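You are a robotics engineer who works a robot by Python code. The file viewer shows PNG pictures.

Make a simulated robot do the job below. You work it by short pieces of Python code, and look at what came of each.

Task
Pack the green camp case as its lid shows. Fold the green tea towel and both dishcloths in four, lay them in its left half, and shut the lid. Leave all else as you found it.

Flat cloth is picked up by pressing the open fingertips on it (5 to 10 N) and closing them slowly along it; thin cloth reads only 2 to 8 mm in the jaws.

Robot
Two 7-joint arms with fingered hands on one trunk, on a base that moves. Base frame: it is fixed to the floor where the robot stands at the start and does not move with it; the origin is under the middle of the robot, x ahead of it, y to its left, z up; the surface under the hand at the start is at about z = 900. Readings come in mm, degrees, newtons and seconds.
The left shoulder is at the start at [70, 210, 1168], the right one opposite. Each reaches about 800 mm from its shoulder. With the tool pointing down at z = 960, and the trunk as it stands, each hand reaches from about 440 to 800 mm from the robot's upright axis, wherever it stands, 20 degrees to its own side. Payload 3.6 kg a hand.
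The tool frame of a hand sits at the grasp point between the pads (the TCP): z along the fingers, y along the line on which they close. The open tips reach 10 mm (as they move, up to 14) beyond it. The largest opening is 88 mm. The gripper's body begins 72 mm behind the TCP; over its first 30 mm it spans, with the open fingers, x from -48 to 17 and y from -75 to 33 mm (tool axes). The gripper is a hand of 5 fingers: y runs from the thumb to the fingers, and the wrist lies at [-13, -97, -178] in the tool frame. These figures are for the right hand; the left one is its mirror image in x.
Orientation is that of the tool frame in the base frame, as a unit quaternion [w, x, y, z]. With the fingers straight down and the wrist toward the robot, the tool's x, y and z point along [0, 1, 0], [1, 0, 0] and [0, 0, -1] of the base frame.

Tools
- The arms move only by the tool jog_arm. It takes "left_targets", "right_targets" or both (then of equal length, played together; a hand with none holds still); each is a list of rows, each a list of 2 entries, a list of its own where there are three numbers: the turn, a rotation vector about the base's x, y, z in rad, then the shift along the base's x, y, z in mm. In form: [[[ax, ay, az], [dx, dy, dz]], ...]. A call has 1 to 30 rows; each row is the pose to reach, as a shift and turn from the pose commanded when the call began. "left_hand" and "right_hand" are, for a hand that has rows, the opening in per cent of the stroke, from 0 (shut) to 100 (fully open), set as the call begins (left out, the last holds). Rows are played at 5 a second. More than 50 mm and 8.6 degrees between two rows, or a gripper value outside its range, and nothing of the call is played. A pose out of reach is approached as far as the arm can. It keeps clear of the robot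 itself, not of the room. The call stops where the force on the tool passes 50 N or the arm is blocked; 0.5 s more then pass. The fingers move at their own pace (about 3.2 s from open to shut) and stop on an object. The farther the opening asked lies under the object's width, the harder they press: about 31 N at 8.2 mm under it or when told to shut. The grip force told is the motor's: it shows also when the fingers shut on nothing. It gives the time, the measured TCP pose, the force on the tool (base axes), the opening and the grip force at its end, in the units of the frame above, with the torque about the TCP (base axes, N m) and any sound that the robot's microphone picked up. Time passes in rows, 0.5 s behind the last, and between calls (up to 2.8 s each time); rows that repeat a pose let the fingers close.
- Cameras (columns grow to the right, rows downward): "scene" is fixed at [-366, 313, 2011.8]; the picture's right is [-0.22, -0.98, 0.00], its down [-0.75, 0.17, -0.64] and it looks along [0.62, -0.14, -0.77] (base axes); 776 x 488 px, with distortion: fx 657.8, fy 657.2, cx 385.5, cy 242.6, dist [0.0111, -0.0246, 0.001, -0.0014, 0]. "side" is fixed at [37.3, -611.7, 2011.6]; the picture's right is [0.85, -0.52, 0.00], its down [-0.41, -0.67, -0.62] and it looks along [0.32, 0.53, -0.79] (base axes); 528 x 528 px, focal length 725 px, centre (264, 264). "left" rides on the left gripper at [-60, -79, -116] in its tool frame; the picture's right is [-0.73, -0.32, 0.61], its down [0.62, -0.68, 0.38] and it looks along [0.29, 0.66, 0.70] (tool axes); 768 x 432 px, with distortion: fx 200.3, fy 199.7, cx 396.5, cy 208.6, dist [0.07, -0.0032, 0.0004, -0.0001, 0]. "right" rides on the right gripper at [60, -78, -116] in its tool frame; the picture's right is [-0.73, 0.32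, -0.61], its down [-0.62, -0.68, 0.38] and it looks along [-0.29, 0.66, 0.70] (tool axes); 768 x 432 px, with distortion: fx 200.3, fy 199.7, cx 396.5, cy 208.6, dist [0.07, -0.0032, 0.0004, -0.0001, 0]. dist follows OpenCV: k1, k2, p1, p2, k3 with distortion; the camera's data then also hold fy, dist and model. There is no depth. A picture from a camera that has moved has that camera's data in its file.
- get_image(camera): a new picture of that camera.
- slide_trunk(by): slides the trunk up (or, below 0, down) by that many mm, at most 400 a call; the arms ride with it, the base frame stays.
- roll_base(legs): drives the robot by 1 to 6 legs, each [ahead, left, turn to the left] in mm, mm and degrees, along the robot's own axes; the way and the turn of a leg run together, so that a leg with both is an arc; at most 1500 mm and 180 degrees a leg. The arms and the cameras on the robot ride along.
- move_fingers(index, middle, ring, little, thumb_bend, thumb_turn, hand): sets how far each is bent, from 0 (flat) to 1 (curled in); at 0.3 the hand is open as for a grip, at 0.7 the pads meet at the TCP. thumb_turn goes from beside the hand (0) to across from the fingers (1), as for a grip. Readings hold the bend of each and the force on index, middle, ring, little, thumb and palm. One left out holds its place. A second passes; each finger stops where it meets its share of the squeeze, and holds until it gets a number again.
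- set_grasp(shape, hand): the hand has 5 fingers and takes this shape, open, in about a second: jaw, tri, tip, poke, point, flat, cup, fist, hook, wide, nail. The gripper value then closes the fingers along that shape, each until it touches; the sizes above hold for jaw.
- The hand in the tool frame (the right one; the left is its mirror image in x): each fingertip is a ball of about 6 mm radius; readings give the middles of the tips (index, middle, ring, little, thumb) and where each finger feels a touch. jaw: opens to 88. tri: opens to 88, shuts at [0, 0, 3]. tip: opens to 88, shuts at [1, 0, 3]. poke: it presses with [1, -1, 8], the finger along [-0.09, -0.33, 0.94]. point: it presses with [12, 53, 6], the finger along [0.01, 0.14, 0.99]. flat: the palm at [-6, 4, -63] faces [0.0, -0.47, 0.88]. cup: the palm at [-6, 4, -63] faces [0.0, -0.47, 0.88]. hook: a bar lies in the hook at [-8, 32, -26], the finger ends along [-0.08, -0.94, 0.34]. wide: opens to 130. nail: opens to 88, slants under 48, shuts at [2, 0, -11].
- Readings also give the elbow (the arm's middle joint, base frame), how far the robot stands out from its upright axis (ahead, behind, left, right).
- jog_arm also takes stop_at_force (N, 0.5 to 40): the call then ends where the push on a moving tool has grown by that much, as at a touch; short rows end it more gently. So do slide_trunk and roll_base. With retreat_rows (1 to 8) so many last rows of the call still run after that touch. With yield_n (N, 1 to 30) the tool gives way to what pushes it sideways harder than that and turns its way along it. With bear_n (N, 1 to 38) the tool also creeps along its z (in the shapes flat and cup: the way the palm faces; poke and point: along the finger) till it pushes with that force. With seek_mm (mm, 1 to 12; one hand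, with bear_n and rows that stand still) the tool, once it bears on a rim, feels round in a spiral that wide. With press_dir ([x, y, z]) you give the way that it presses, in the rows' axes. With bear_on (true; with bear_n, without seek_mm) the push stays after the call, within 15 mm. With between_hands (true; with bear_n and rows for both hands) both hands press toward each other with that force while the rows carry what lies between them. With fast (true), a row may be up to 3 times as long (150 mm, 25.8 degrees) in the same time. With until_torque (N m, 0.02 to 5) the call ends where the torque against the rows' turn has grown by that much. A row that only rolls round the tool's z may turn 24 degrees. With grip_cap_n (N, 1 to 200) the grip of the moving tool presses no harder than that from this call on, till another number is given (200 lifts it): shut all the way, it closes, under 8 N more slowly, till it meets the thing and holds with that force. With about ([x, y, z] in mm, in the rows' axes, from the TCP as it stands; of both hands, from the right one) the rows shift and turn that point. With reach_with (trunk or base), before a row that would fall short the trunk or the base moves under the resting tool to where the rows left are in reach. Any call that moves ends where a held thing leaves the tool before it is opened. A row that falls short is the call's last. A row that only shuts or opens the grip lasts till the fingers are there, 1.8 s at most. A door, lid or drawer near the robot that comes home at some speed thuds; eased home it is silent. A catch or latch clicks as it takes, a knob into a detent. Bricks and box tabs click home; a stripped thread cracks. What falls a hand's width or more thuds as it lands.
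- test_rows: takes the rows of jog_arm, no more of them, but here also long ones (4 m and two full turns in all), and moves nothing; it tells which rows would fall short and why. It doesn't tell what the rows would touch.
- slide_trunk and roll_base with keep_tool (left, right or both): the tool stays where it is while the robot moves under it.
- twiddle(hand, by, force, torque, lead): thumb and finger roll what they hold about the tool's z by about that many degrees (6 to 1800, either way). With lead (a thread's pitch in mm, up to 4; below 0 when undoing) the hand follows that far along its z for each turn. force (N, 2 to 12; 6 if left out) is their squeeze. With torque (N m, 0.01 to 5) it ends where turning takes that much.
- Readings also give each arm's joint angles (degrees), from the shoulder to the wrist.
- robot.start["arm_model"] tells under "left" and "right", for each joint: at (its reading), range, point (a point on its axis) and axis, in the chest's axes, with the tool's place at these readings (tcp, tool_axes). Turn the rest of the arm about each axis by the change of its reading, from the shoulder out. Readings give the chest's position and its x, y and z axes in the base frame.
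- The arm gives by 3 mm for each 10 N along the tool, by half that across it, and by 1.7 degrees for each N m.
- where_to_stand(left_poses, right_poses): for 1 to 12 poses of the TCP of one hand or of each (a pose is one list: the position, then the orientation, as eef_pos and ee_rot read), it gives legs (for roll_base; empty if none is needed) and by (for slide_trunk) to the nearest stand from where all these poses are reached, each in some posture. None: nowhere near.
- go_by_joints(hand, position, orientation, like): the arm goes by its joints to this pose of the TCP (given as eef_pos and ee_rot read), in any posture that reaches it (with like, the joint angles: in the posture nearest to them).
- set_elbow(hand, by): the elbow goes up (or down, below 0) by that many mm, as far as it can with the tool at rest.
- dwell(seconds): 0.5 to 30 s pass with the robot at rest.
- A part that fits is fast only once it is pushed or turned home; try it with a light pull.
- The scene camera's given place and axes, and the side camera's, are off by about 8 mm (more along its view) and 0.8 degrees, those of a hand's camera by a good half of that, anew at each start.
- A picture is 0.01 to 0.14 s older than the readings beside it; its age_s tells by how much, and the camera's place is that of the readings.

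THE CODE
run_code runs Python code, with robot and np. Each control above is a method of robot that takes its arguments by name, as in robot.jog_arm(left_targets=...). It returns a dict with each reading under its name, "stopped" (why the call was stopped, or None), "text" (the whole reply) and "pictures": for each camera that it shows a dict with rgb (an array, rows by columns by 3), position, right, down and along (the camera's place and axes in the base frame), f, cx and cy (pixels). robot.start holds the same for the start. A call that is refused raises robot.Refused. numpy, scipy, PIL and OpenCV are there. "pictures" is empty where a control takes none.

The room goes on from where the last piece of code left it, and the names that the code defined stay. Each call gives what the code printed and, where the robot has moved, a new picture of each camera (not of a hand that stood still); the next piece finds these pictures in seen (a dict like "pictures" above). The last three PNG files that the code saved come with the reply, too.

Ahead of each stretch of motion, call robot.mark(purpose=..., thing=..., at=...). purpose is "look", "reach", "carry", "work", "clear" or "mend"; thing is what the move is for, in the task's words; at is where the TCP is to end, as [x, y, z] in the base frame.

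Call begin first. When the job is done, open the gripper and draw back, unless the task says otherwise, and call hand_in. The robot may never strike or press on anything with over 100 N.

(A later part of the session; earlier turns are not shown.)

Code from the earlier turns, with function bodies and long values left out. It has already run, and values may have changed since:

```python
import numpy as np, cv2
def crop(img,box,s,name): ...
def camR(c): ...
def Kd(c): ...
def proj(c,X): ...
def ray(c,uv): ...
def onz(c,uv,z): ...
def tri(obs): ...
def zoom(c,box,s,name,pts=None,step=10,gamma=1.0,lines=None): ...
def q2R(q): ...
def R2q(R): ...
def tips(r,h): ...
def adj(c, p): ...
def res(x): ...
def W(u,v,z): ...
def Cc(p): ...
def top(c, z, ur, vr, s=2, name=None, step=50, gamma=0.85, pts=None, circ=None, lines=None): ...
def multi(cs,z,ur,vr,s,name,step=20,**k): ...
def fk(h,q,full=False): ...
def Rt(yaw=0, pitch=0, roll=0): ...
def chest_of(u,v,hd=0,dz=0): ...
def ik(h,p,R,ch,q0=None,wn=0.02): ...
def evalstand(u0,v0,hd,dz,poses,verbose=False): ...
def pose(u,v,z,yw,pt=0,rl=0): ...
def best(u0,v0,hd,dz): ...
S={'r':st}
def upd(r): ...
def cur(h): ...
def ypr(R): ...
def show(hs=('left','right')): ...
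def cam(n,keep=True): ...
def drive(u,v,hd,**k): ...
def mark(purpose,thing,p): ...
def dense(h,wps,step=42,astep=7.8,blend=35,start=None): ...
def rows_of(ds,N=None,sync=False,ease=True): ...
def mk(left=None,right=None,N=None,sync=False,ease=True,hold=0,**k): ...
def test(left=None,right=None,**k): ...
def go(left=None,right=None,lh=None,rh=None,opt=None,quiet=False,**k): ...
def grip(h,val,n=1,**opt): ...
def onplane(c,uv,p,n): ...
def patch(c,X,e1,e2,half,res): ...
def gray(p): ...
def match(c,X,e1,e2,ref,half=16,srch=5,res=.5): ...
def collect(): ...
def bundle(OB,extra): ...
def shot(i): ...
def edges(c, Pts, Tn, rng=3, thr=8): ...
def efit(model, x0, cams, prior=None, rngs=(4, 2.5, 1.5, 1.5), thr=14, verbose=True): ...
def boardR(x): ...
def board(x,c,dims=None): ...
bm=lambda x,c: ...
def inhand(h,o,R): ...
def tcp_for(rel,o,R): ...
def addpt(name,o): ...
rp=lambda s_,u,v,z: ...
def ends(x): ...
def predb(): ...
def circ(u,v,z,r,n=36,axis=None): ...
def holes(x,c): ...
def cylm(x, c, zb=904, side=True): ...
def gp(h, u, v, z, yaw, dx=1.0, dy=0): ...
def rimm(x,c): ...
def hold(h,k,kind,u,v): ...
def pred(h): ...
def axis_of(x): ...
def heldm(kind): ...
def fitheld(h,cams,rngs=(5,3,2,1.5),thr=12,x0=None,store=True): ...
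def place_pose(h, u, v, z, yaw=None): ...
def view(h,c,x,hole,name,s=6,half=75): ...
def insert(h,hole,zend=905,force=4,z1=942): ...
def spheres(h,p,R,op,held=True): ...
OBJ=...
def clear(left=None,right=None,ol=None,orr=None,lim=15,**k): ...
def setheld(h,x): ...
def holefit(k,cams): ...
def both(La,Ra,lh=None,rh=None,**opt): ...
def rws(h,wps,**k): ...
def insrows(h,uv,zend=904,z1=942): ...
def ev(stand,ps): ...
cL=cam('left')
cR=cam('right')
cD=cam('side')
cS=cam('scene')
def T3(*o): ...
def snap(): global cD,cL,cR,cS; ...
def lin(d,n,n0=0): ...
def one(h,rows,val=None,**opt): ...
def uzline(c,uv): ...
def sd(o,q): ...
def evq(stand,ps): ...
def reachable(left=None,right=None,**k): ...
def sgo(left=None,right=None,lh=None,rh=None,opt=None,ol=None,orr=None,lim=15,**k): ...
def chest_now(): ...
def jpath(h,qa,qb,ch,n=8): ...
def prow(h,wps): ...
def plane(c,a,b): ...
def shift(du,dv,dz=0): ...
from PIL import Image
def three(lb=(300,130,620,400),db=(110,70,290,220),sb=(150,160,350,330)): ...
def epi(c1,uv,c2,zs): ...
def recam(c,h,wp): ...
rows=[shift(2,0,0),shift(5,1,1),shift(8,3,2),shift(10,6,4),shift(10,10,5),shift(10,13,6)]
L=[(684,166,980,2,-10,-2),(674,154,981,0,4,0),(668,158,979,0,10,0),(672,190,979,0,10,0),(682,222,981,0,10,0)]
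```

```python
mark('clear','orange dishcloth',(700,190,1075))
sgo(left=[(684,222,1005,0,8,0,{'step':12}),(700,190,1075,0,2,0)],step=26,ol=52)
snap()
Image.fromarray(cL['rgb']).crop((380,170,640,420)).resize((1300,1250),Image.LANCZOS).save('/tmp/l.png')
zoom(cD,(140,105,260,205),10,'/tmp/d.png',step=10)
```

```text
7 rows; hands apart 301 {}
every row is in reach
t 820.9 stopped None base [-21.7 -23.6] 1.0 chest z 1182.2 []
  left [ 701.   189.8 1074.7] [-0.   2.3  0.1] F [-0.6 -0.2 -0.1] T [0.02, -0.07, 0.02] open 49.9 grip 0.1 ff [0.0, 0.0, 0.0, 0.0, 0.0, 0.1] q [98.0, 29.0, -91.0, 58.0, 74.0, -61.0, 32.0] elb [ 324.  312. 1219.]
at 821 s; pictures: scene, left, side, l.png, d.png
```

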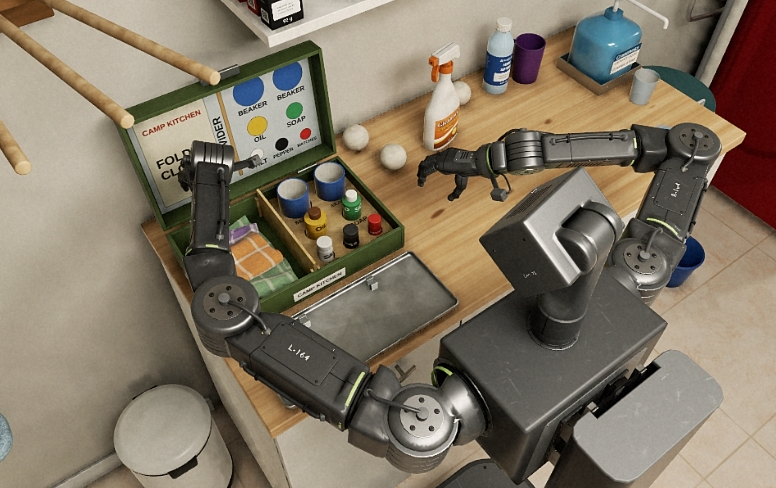

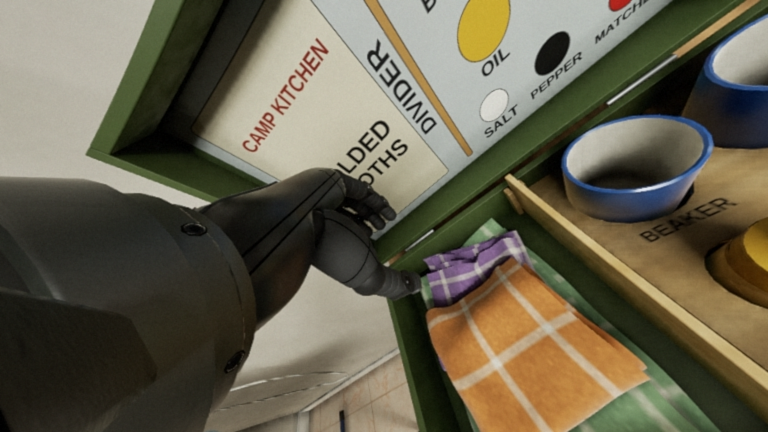

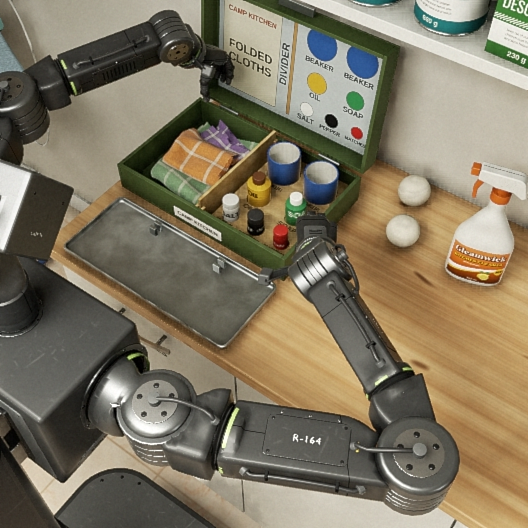

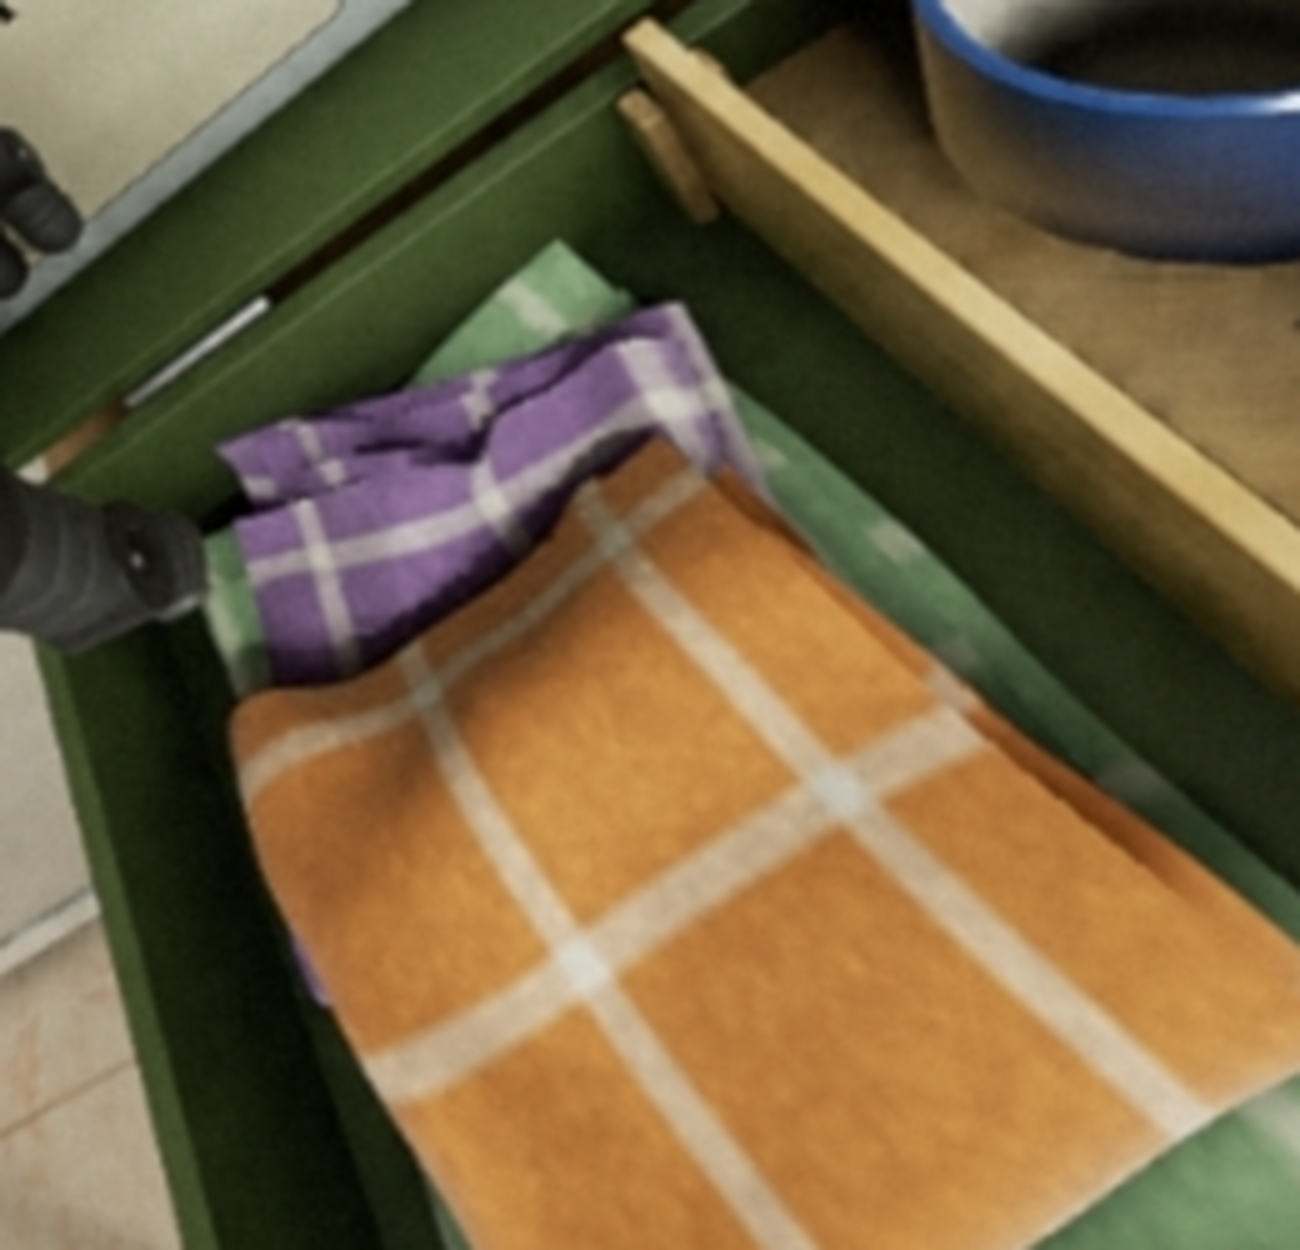

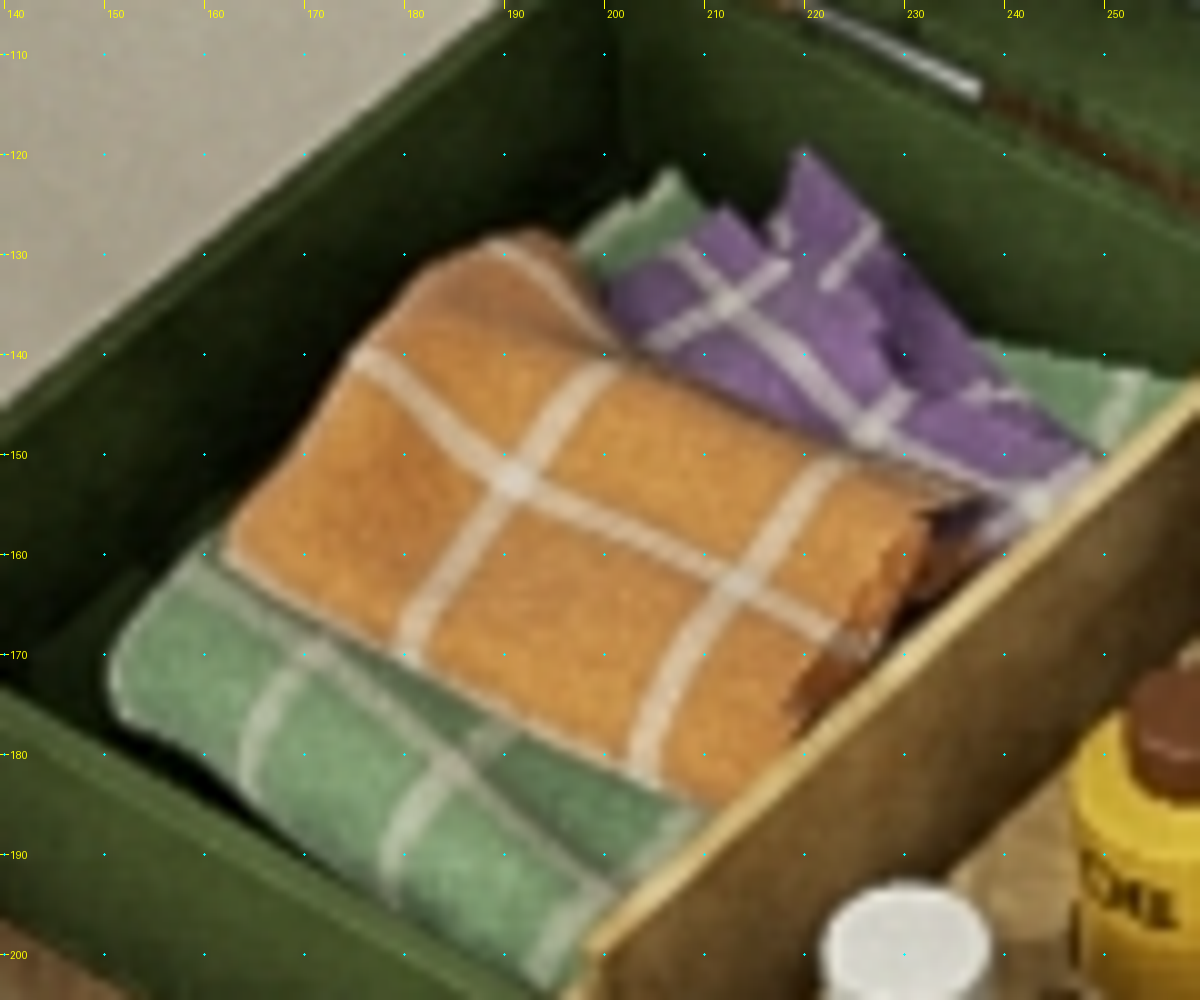

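```python
zoom(cS,(180,45,270,105),14,'/tmp/s.png',step=5)
zoom(cD,(255,0,345,45),14,'/tmp/d.png',step=5)
zoom(cR,(420,30,540,150),10,'/tmp/r.png',step=10)
print('lid corners')
T3((cS,(315.5,41.5)),(cD,(400,45)))
```

```text
lid corners
[ 820.2 -134.2 1234.9] [2.5, 3.0]
at 821 s; pictures: s.png, d.png, r.png
```

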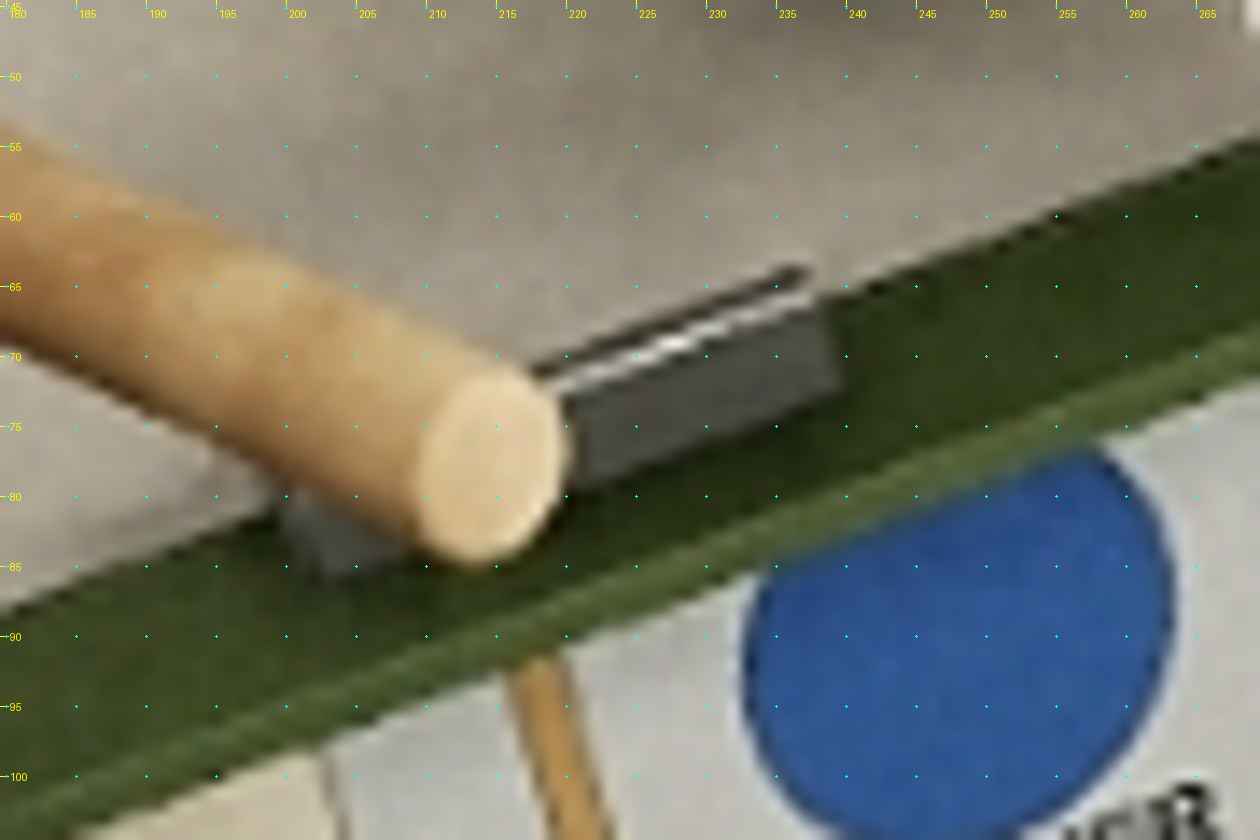

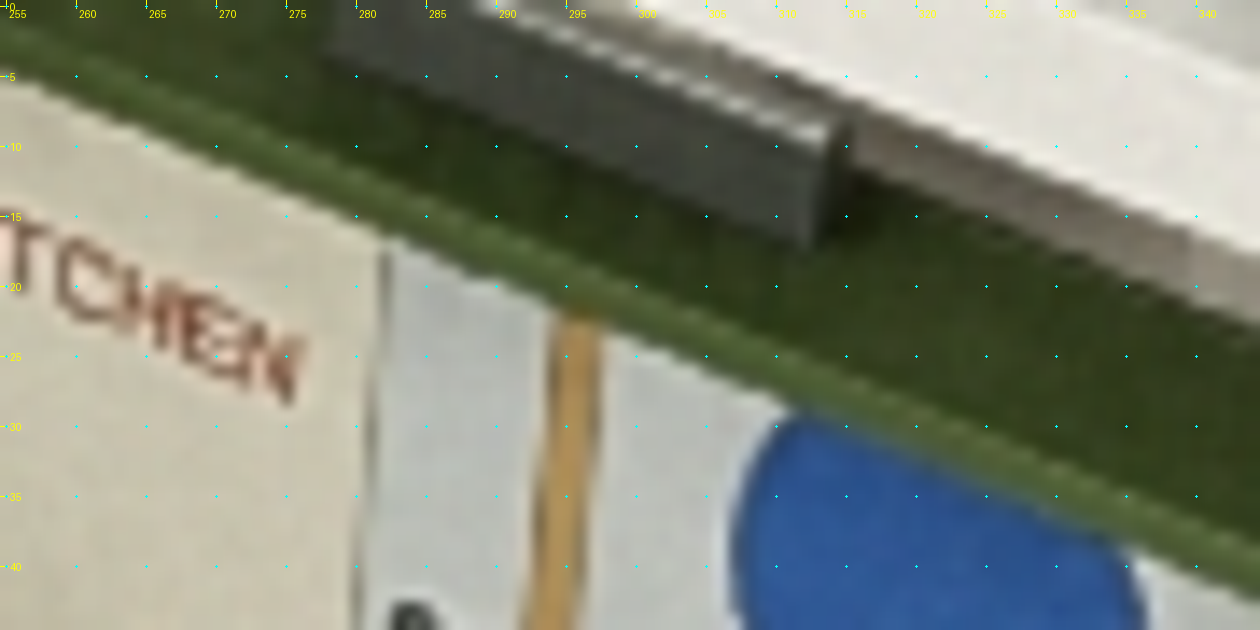

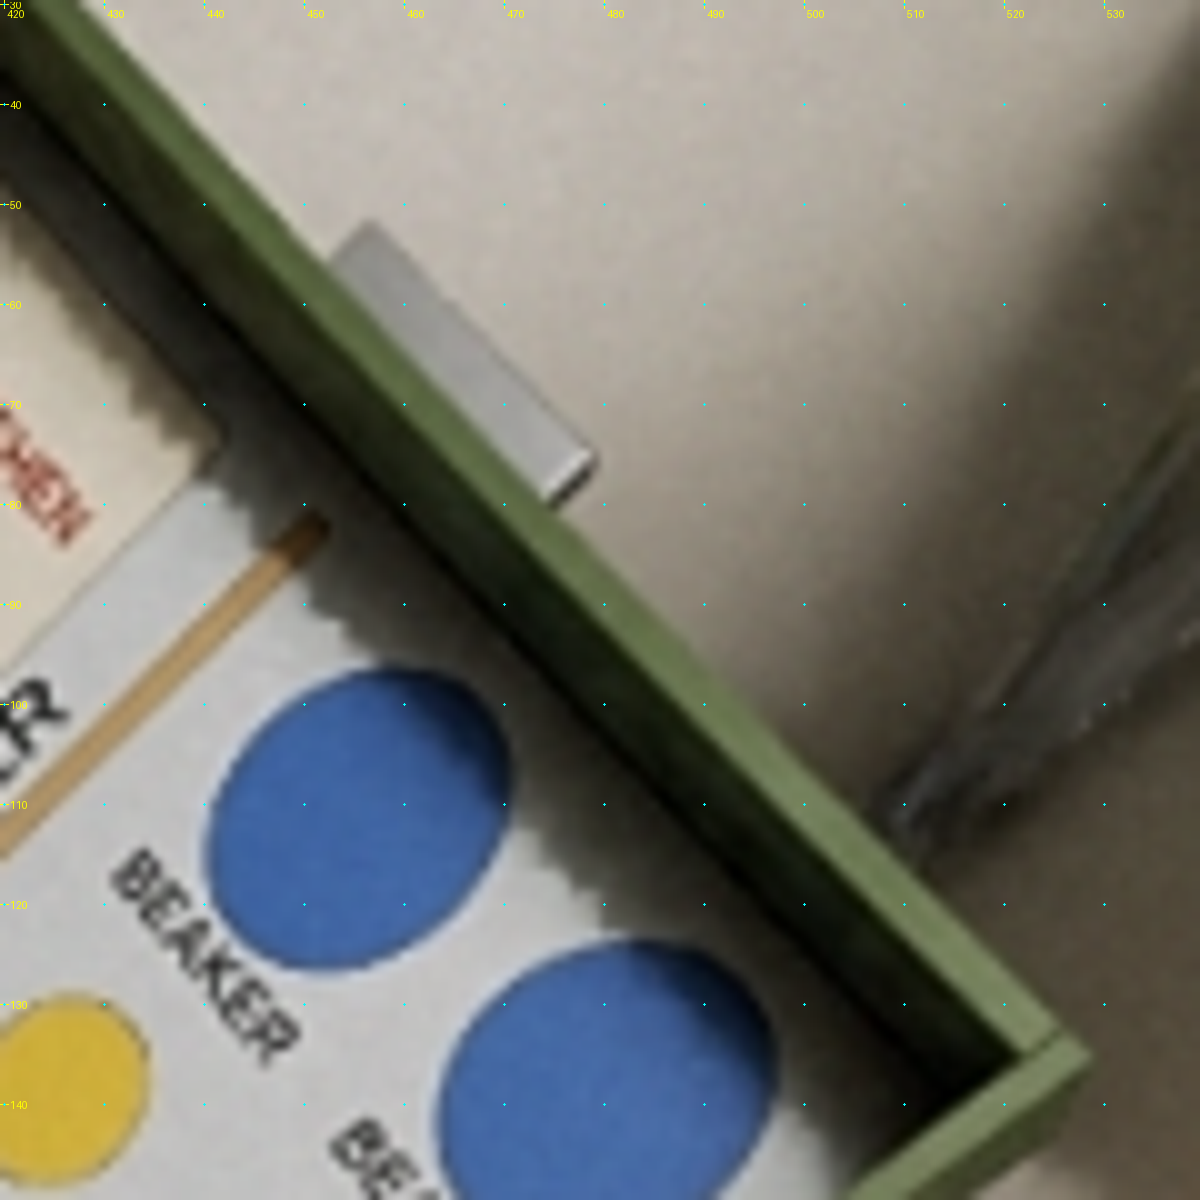

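```python
print('tab top right'); T3((cS,(237.7,66)),(cD,(313.3,10)),(cR,(478.5,75)))
print('tab base right'); T3((cS,(239.5,72)),(cD,(312,17)))
print('tab top right back'); T3((cS,(236.5,63.8)),(cD,(315,7.8)))
print('tab left'); T3((cS,(199.7,80)),(cR,(456.3,51.8))); T3((cS,(202.5,85.5)),(cD,(277.7,3.5)))
zoom(cS,(295,30,350,75),16,'/tmp/s.png',step=5)
zoom(cD,(370,30,420,75),16,'/tmp/d.png',step=5)
print('shelf corner'); 
print('rod end'); print([ (z,Cc(onz(cS,[(215,78),(127,120),(22,167)],z)).round(0).tolist()) for z in (1430,1500,1560)])
print('shelf', Cc(onz(cS,[(270,46)],1407)))
print('hinges'); T3((cS,(211.5,211)),(cD,(237.5,113.5))); T3((cS,(316.5,164)),(cD,(338.5,163.5)))
```

```text
tab top right
[ 812.3   41.4 1247.8] [0.5, 0.2, 0.4]
tab base right
[ 810.3   41.6 1234.2] [0.0, 0.0]
tab top right back
[ 818.2   41.3 1248.7] [0.2, 0.2]
tab left
[ 814.1  119.9 1247.9] [0.5, 0.4]
[ 810.9  118.6 1234.4] [0.6, 0.6]
shelf corner
rod end
[(1430, [[557.0, 174.0, 1430.0], [541.0, 311.0, 1430.0], [531.0, 452.0, 1430.0]]), (1500, [[462.0, 205.0, 1500.0], [449.0, 325.0, 1500.0], [439.0, 449.0, 1500.0]]), (1560, [[381.0, 231.0, 1560.0], [369.0, 337.0, 1560.0], [361.0, 446.0, 1560.0]])]
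shelf [[ 612.5   57.3 1407. ]]
hinges
[759.6 184.7 970.8] [0.0, 0.0]
[756.9 -73.6 968.7] [0.5, 0.6]
at 821 s; pictures: s.png, d.png
```

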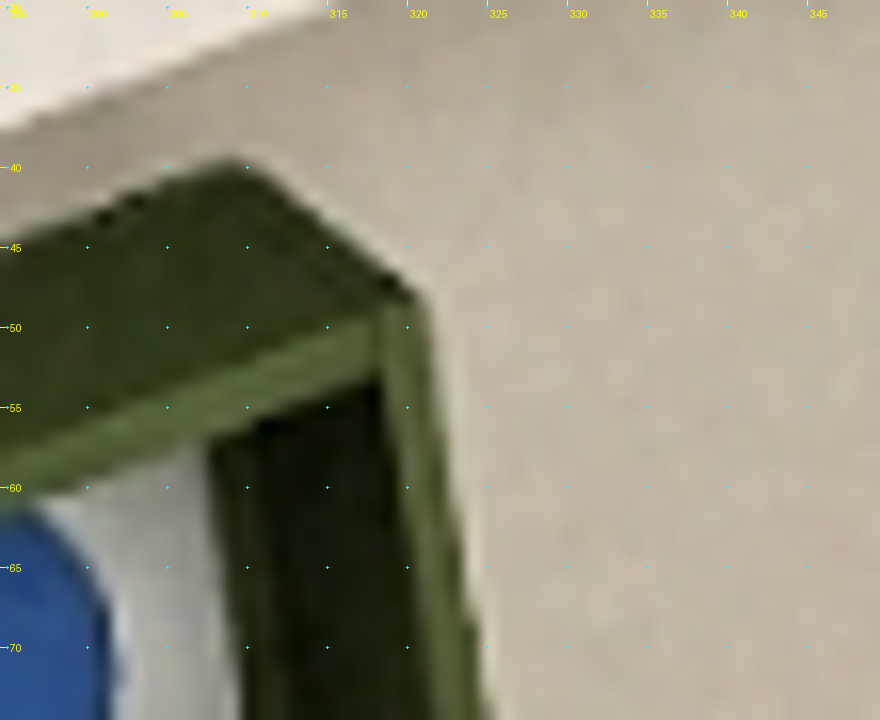

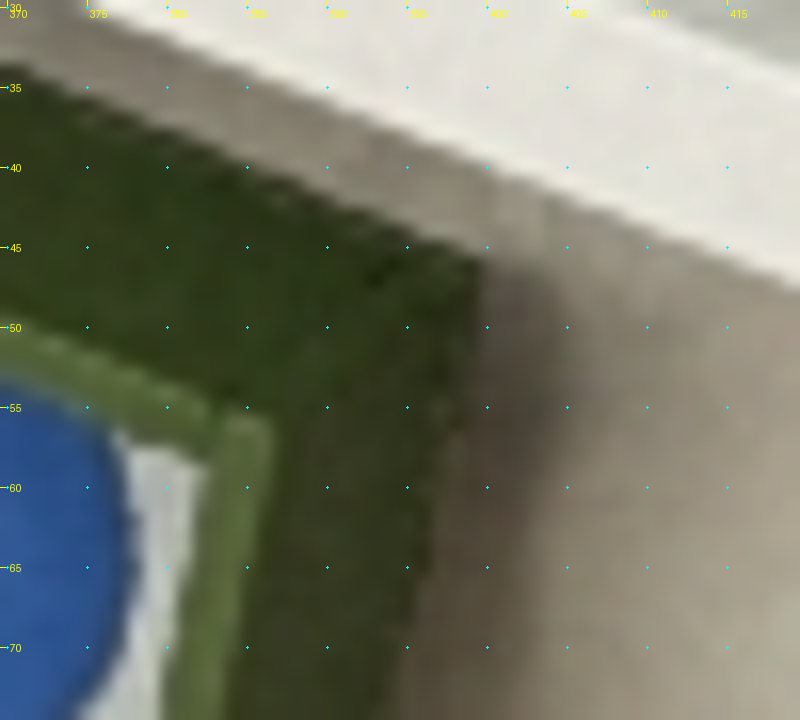

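```python
T3((cS,(321,48.3)),(cD,(386.5,55.8)),(cR,(528.7,135)))
T3((cS,(309,39.3)),(cD,(399.7,45.8)))
zoom(cS,(100,95,150,140),16,'/tmp/s.png',step=5)
T3((cS,(116.5,123)),(cL,(87,153)))
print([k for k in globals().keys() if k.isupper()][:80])
import dis
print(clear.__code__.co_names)
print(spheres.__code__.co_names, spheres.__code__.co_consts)
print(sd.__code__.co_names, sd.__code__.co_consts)
```

```text
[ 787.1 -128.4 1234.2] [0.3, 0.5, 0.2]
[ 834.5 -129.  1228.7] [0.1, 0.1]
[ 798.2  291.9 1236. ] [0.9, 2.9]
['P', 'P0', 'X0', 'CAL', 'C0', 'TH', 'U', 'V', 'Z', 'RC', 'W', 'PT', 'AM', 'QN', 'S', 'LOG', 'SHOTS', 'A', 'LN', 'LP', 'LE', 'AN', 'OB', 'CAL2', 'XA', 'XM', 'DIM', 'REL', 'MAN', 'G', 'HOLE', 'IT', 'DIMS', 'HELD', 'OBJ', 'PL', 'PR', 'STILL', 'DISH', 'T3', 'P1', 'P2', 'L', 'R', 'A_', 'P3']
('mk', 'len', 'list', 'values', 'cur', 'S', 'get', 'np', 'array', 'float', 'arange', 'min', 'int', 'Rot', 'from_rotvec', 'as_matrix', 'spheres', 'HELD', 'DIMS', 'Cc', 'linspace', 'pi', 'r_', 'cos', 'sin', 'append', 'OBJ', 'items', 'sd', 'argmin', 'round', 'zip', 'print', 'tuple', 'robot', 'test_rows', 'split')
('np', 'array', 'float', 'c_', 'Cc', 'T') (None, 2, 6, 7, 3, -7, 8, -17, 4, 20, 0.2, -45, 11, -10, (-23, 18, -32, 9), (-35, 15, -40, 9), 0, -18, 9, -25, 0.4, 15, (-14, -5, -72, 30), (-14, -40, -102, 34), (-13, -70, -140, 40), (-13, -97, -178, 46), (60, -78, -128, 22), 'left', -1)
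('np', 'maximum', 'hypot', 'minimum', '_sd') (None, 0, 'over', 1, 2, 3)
at 821 s; pictures: s.png
```

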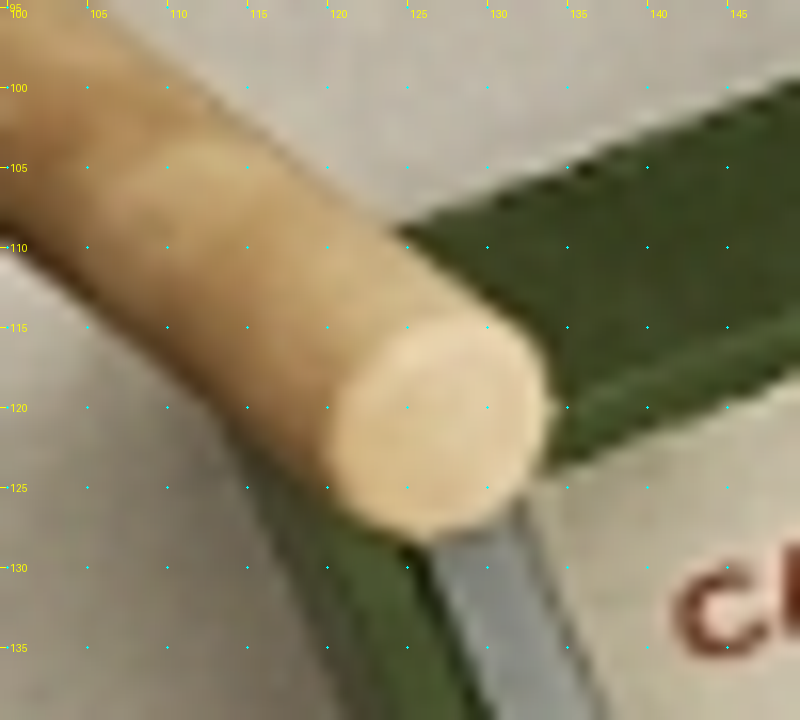

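```python
cP=recam(cL,'left',(550.5,166.3,1231.0,-6.4,31.6,0.2))
def rayd(c,uv):
    p=onz(c,[uv],0)[0]; o=np.array(c['position']); 
    d=p-o; d/=np.linalg.norm(d)
    if d@np.array(c['along'])<0: d=-d
    return o,d
def line3(c1,a1,b1,c2,a2,b2):
    o,d1=rayd(c1,a1); _,d2=rayd(c1,b1); n=np.cross(d1,d2)
    out=[]
    for uv in (a2,b2):
        o2,d=rayd(c2,uv); t=((o-o2)@n)/(d@n); out.append(Cc(o2+t*d))
    return np.round(out,0)
print(line3(cP,(205,137),(0,50),cS,(215,78),(48,0)))
print(line3(cP,(183,162),(0,148),cS,(127,120),(0,20)))
print({k:v for k,v in OBJ.items()})
```

```text
[[ 432.  215. 1523.]
 [ 745.  321. 1512.]]
[[ 434.  327. 1511.]
 [ 735.  390. 1510.]]
{'div': ('box', (499, 745), (77, 84), 986), 'wF': ('box', (491, 499), (-129, 289), 967), 'wB': ('box', (747, 756), (-129, 289), 967), 'wR': ('box', (491, 756), (-129, -120), 967), 'wL': ('box', (491, 756), (281, 289), 967), 'lidR': ('box', (762, 830), (-129, -120), 1235), 'lidL': ('box', (762, 830), (281, 289), 1235), 'lid': ('box', (806, 850), (-129, 289), 1235), 'oil': ('cyl', (609, 19), 22.4, 983), 'oilcap': ('cyl', (609, 19), 12.6, 1002), 'spray': ('cyl', (728, -410), 52, 1150), 'ball2': ('cyl', (711, -255), 30, 962), 'ball1': ('cyl', (817, -221), 30, 962), 'bkL': ('cyl', (695.6, 19), 33, 993), 'soap': ('cyl', (608.6, -71), 19.5, 983), 'soapcap': ('cyl', (608.6, -71), 12, 1003), 'salt': ('cyl', (539.9, 36), 15.5, 981), 'pep': ('cyl', (539.8, -25.3), 15.5, 981), 'bkR': ('cyl', (695.5, -70.2), 33, 993), 'match': ('cyl', (539.6, -86), 13.7, 977), 'shelf': ('over', 610, 1403, 1650), 'cup': ('cyl', (535, -930), 42, 1005), 'disp': ('box', (608, 800), (-1050, -853), 1200), 'soft': ('cyl', (790, -655), 35, 1100), 'mug': ('cyl', (780, -750), 45, 1010)}
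at 821 s; pictures: none, as the robot has not moved
```

```python
snap(); show()
print(cur('left'),cur('right'))
three()
```

```text
t 820.9 stopped None base [-21.7 -23.6] 1.0 chest z 1182.2 []
  left [ 701.   189.8 1074.7] [-0.   2.3  0.1] F [-0.6 -0.2 -0.1] T [0.02, -0.07, 0.02] open 49.9 grip 0.1 ff [0.0, 0.0, 0.0, 0.0, 0.0, 0.1] q [98.0, 29.0, -91.0, 58.0, 74.0, -61.0, 32.0] elb [ 324.  312. 1219.]
  right [ 463.7 -182.6 1068.4] [34.8 20.6 -0.1] F [-0.4 -0.4  0.1] T [0.03, -0.05, -0.03] open 53.4 grip 0.1 ff [0.0, 0.0, 0.0, 0.0, 0.1, 0.0] q [94.0, 73.0, -91.0, 133.0, 60.0, -42.0, 41.0] elb [ 174. -520. 1191.]
(array([ 574.2,  444.6, 1074.7]), array([[-0.4,  0.9,  0. ],
       [ 0.9,  0.4,  0. ],
       [ 0. ,  0. , -1. ]])) (array([ 498.3,    9.6, 1068.4]), array([[-0.8,  0.5,  0.2],
       [ 0.5,  0.8,  0.3],
       [-0. ,  0.4, -0.9]]))
at 821 s; pictures: l.png, d.png, s.png
```

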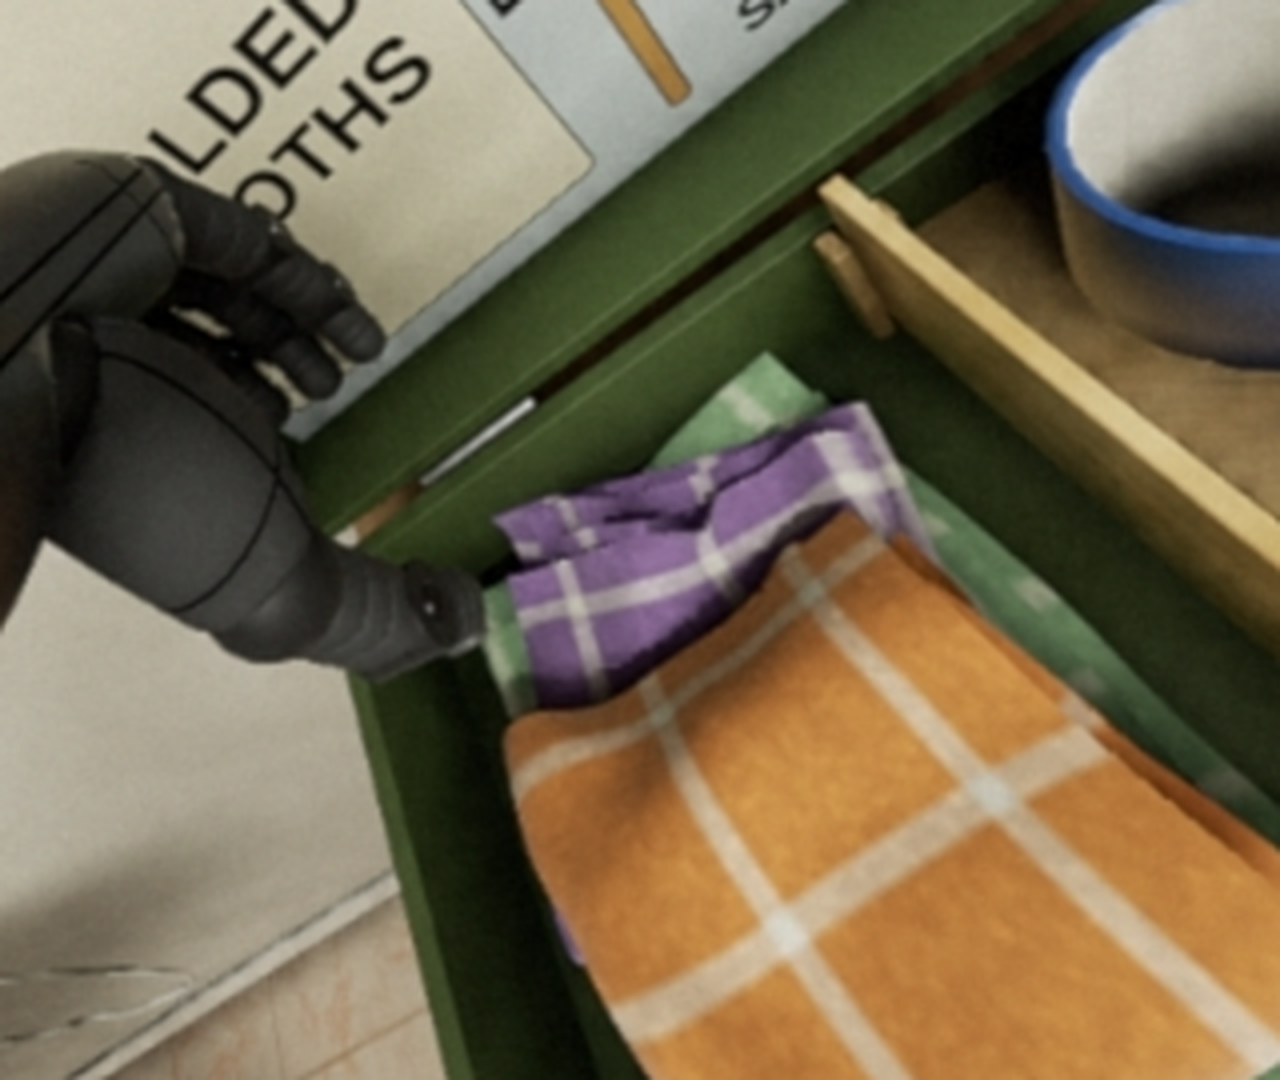

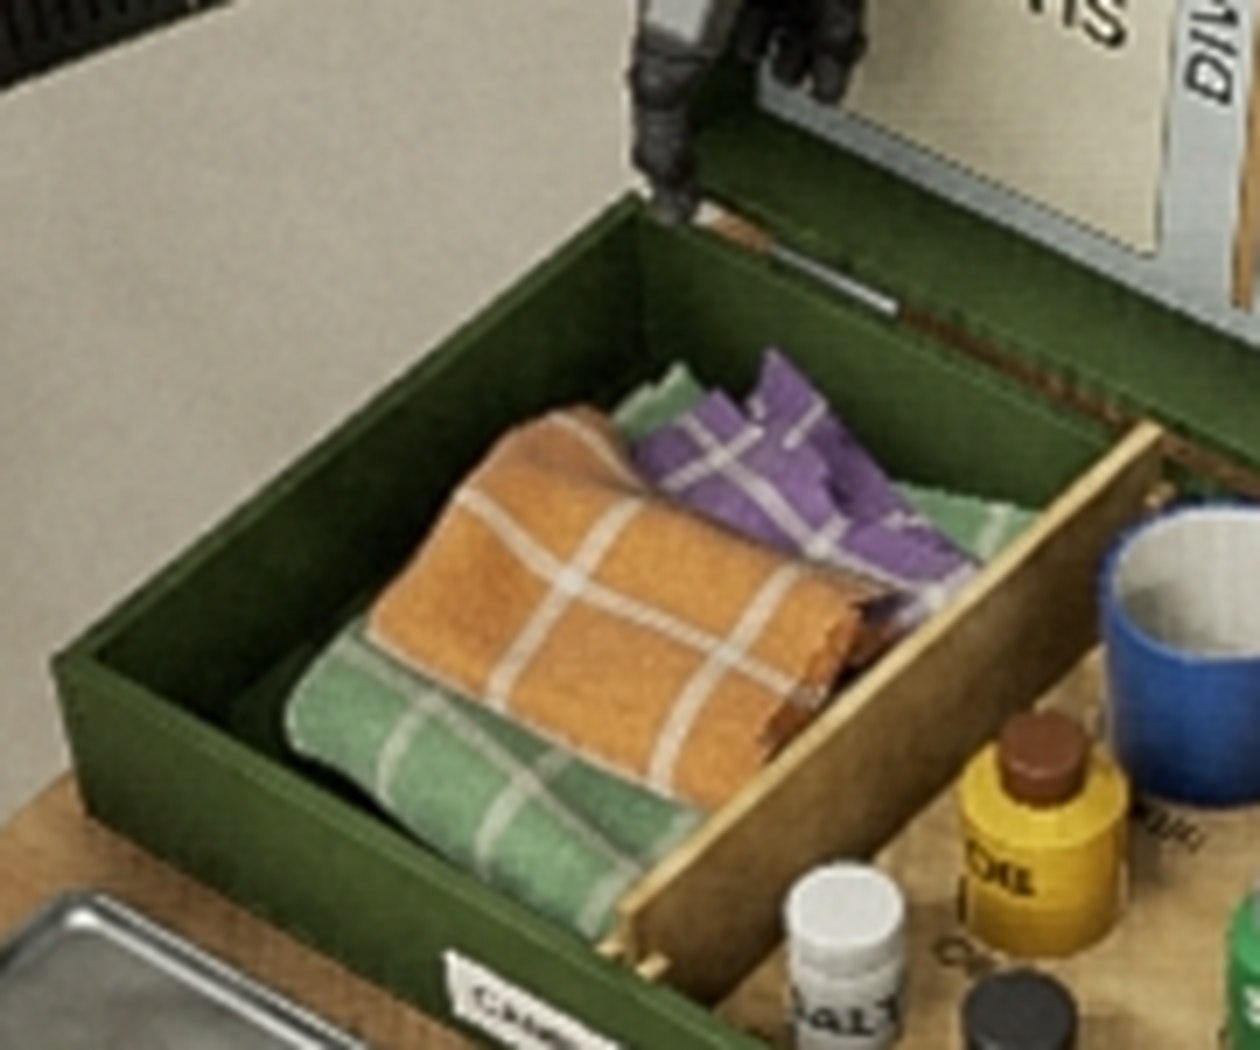

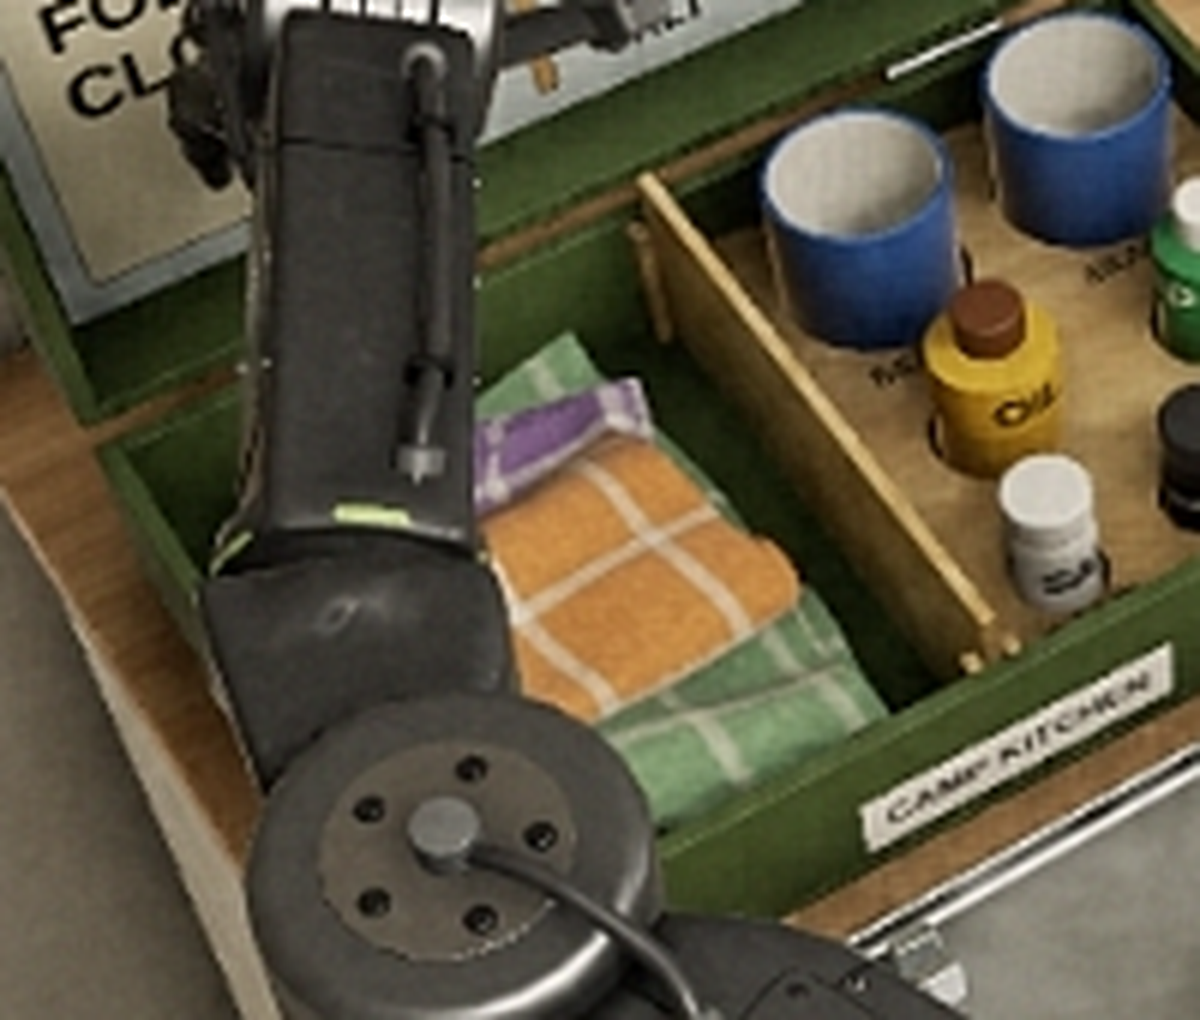

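```python
zoom(cS,(0,0,776,488),2,'s.png',step=50)
zoom(cD,(0,0,528,528),2,'d.png',step=50)
zoom(cR,(0,0,768,432),2,'r.png',step=50)
print(OBJ)
```

```text
{'div': ('box', (499, 745), (77, 84), 986), 'wF': ('box', (491, 499), (-129, 289), 967), 'wB': ('box', (747, 756), (-129, 289), 967), 'wR': ('box', (491, 756), (-129, -120), 967), 'wL': ('box', (491, 756), (281, 289), 967), 'lidR': ('box', (762, 830), (-129, -120), 1235), 'lidL': ('box', (762, 830), (281, 289), 1235), 'lid': ('box', (806, 850), (-129, 289), 1235), 'oil': ('cyl', (609, 19), 22.4, 983), 'oilcap': ('cyl', (609, 19), 12.6, 1002), 'spray': ('cyl', (728, -410), 52, 1150), 'ball2': ('cyl', (711, -255), 30, 962), 'ball1': ('cyl', (817, -221), 30, 962), 'bkL': ('cyl', (695.6, 19), 33, 993), 'soap': ('cyl', (608.6, -71), 19.5, 983), 'soapcap': ('cyl', (608.6, -71), 12, 1003), 'salt': ('cyl', (539.9, 36), 15.5, 981), 'pep': ('cyl', (539.8, -25.3), 15.5, 981), 'bkR': ('cyl', (695.5, -70.2), 33, 993), 'match': ('cyl', (539.6, -86), 13.7, 977), 'shelf': ('over', 610, 1403, 1650), 'cup': ('cyl', (535, -930), 42, 1005), 'disp': ('box', (608, 800), (-1050, -853), 1200), 'soft': ('cyl', (790, -655), 35, 1100), 'mug': ('cyl', (780, -750), 45, 1010)}
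at 821 s; pictures: s.png, d.png, r.png
```

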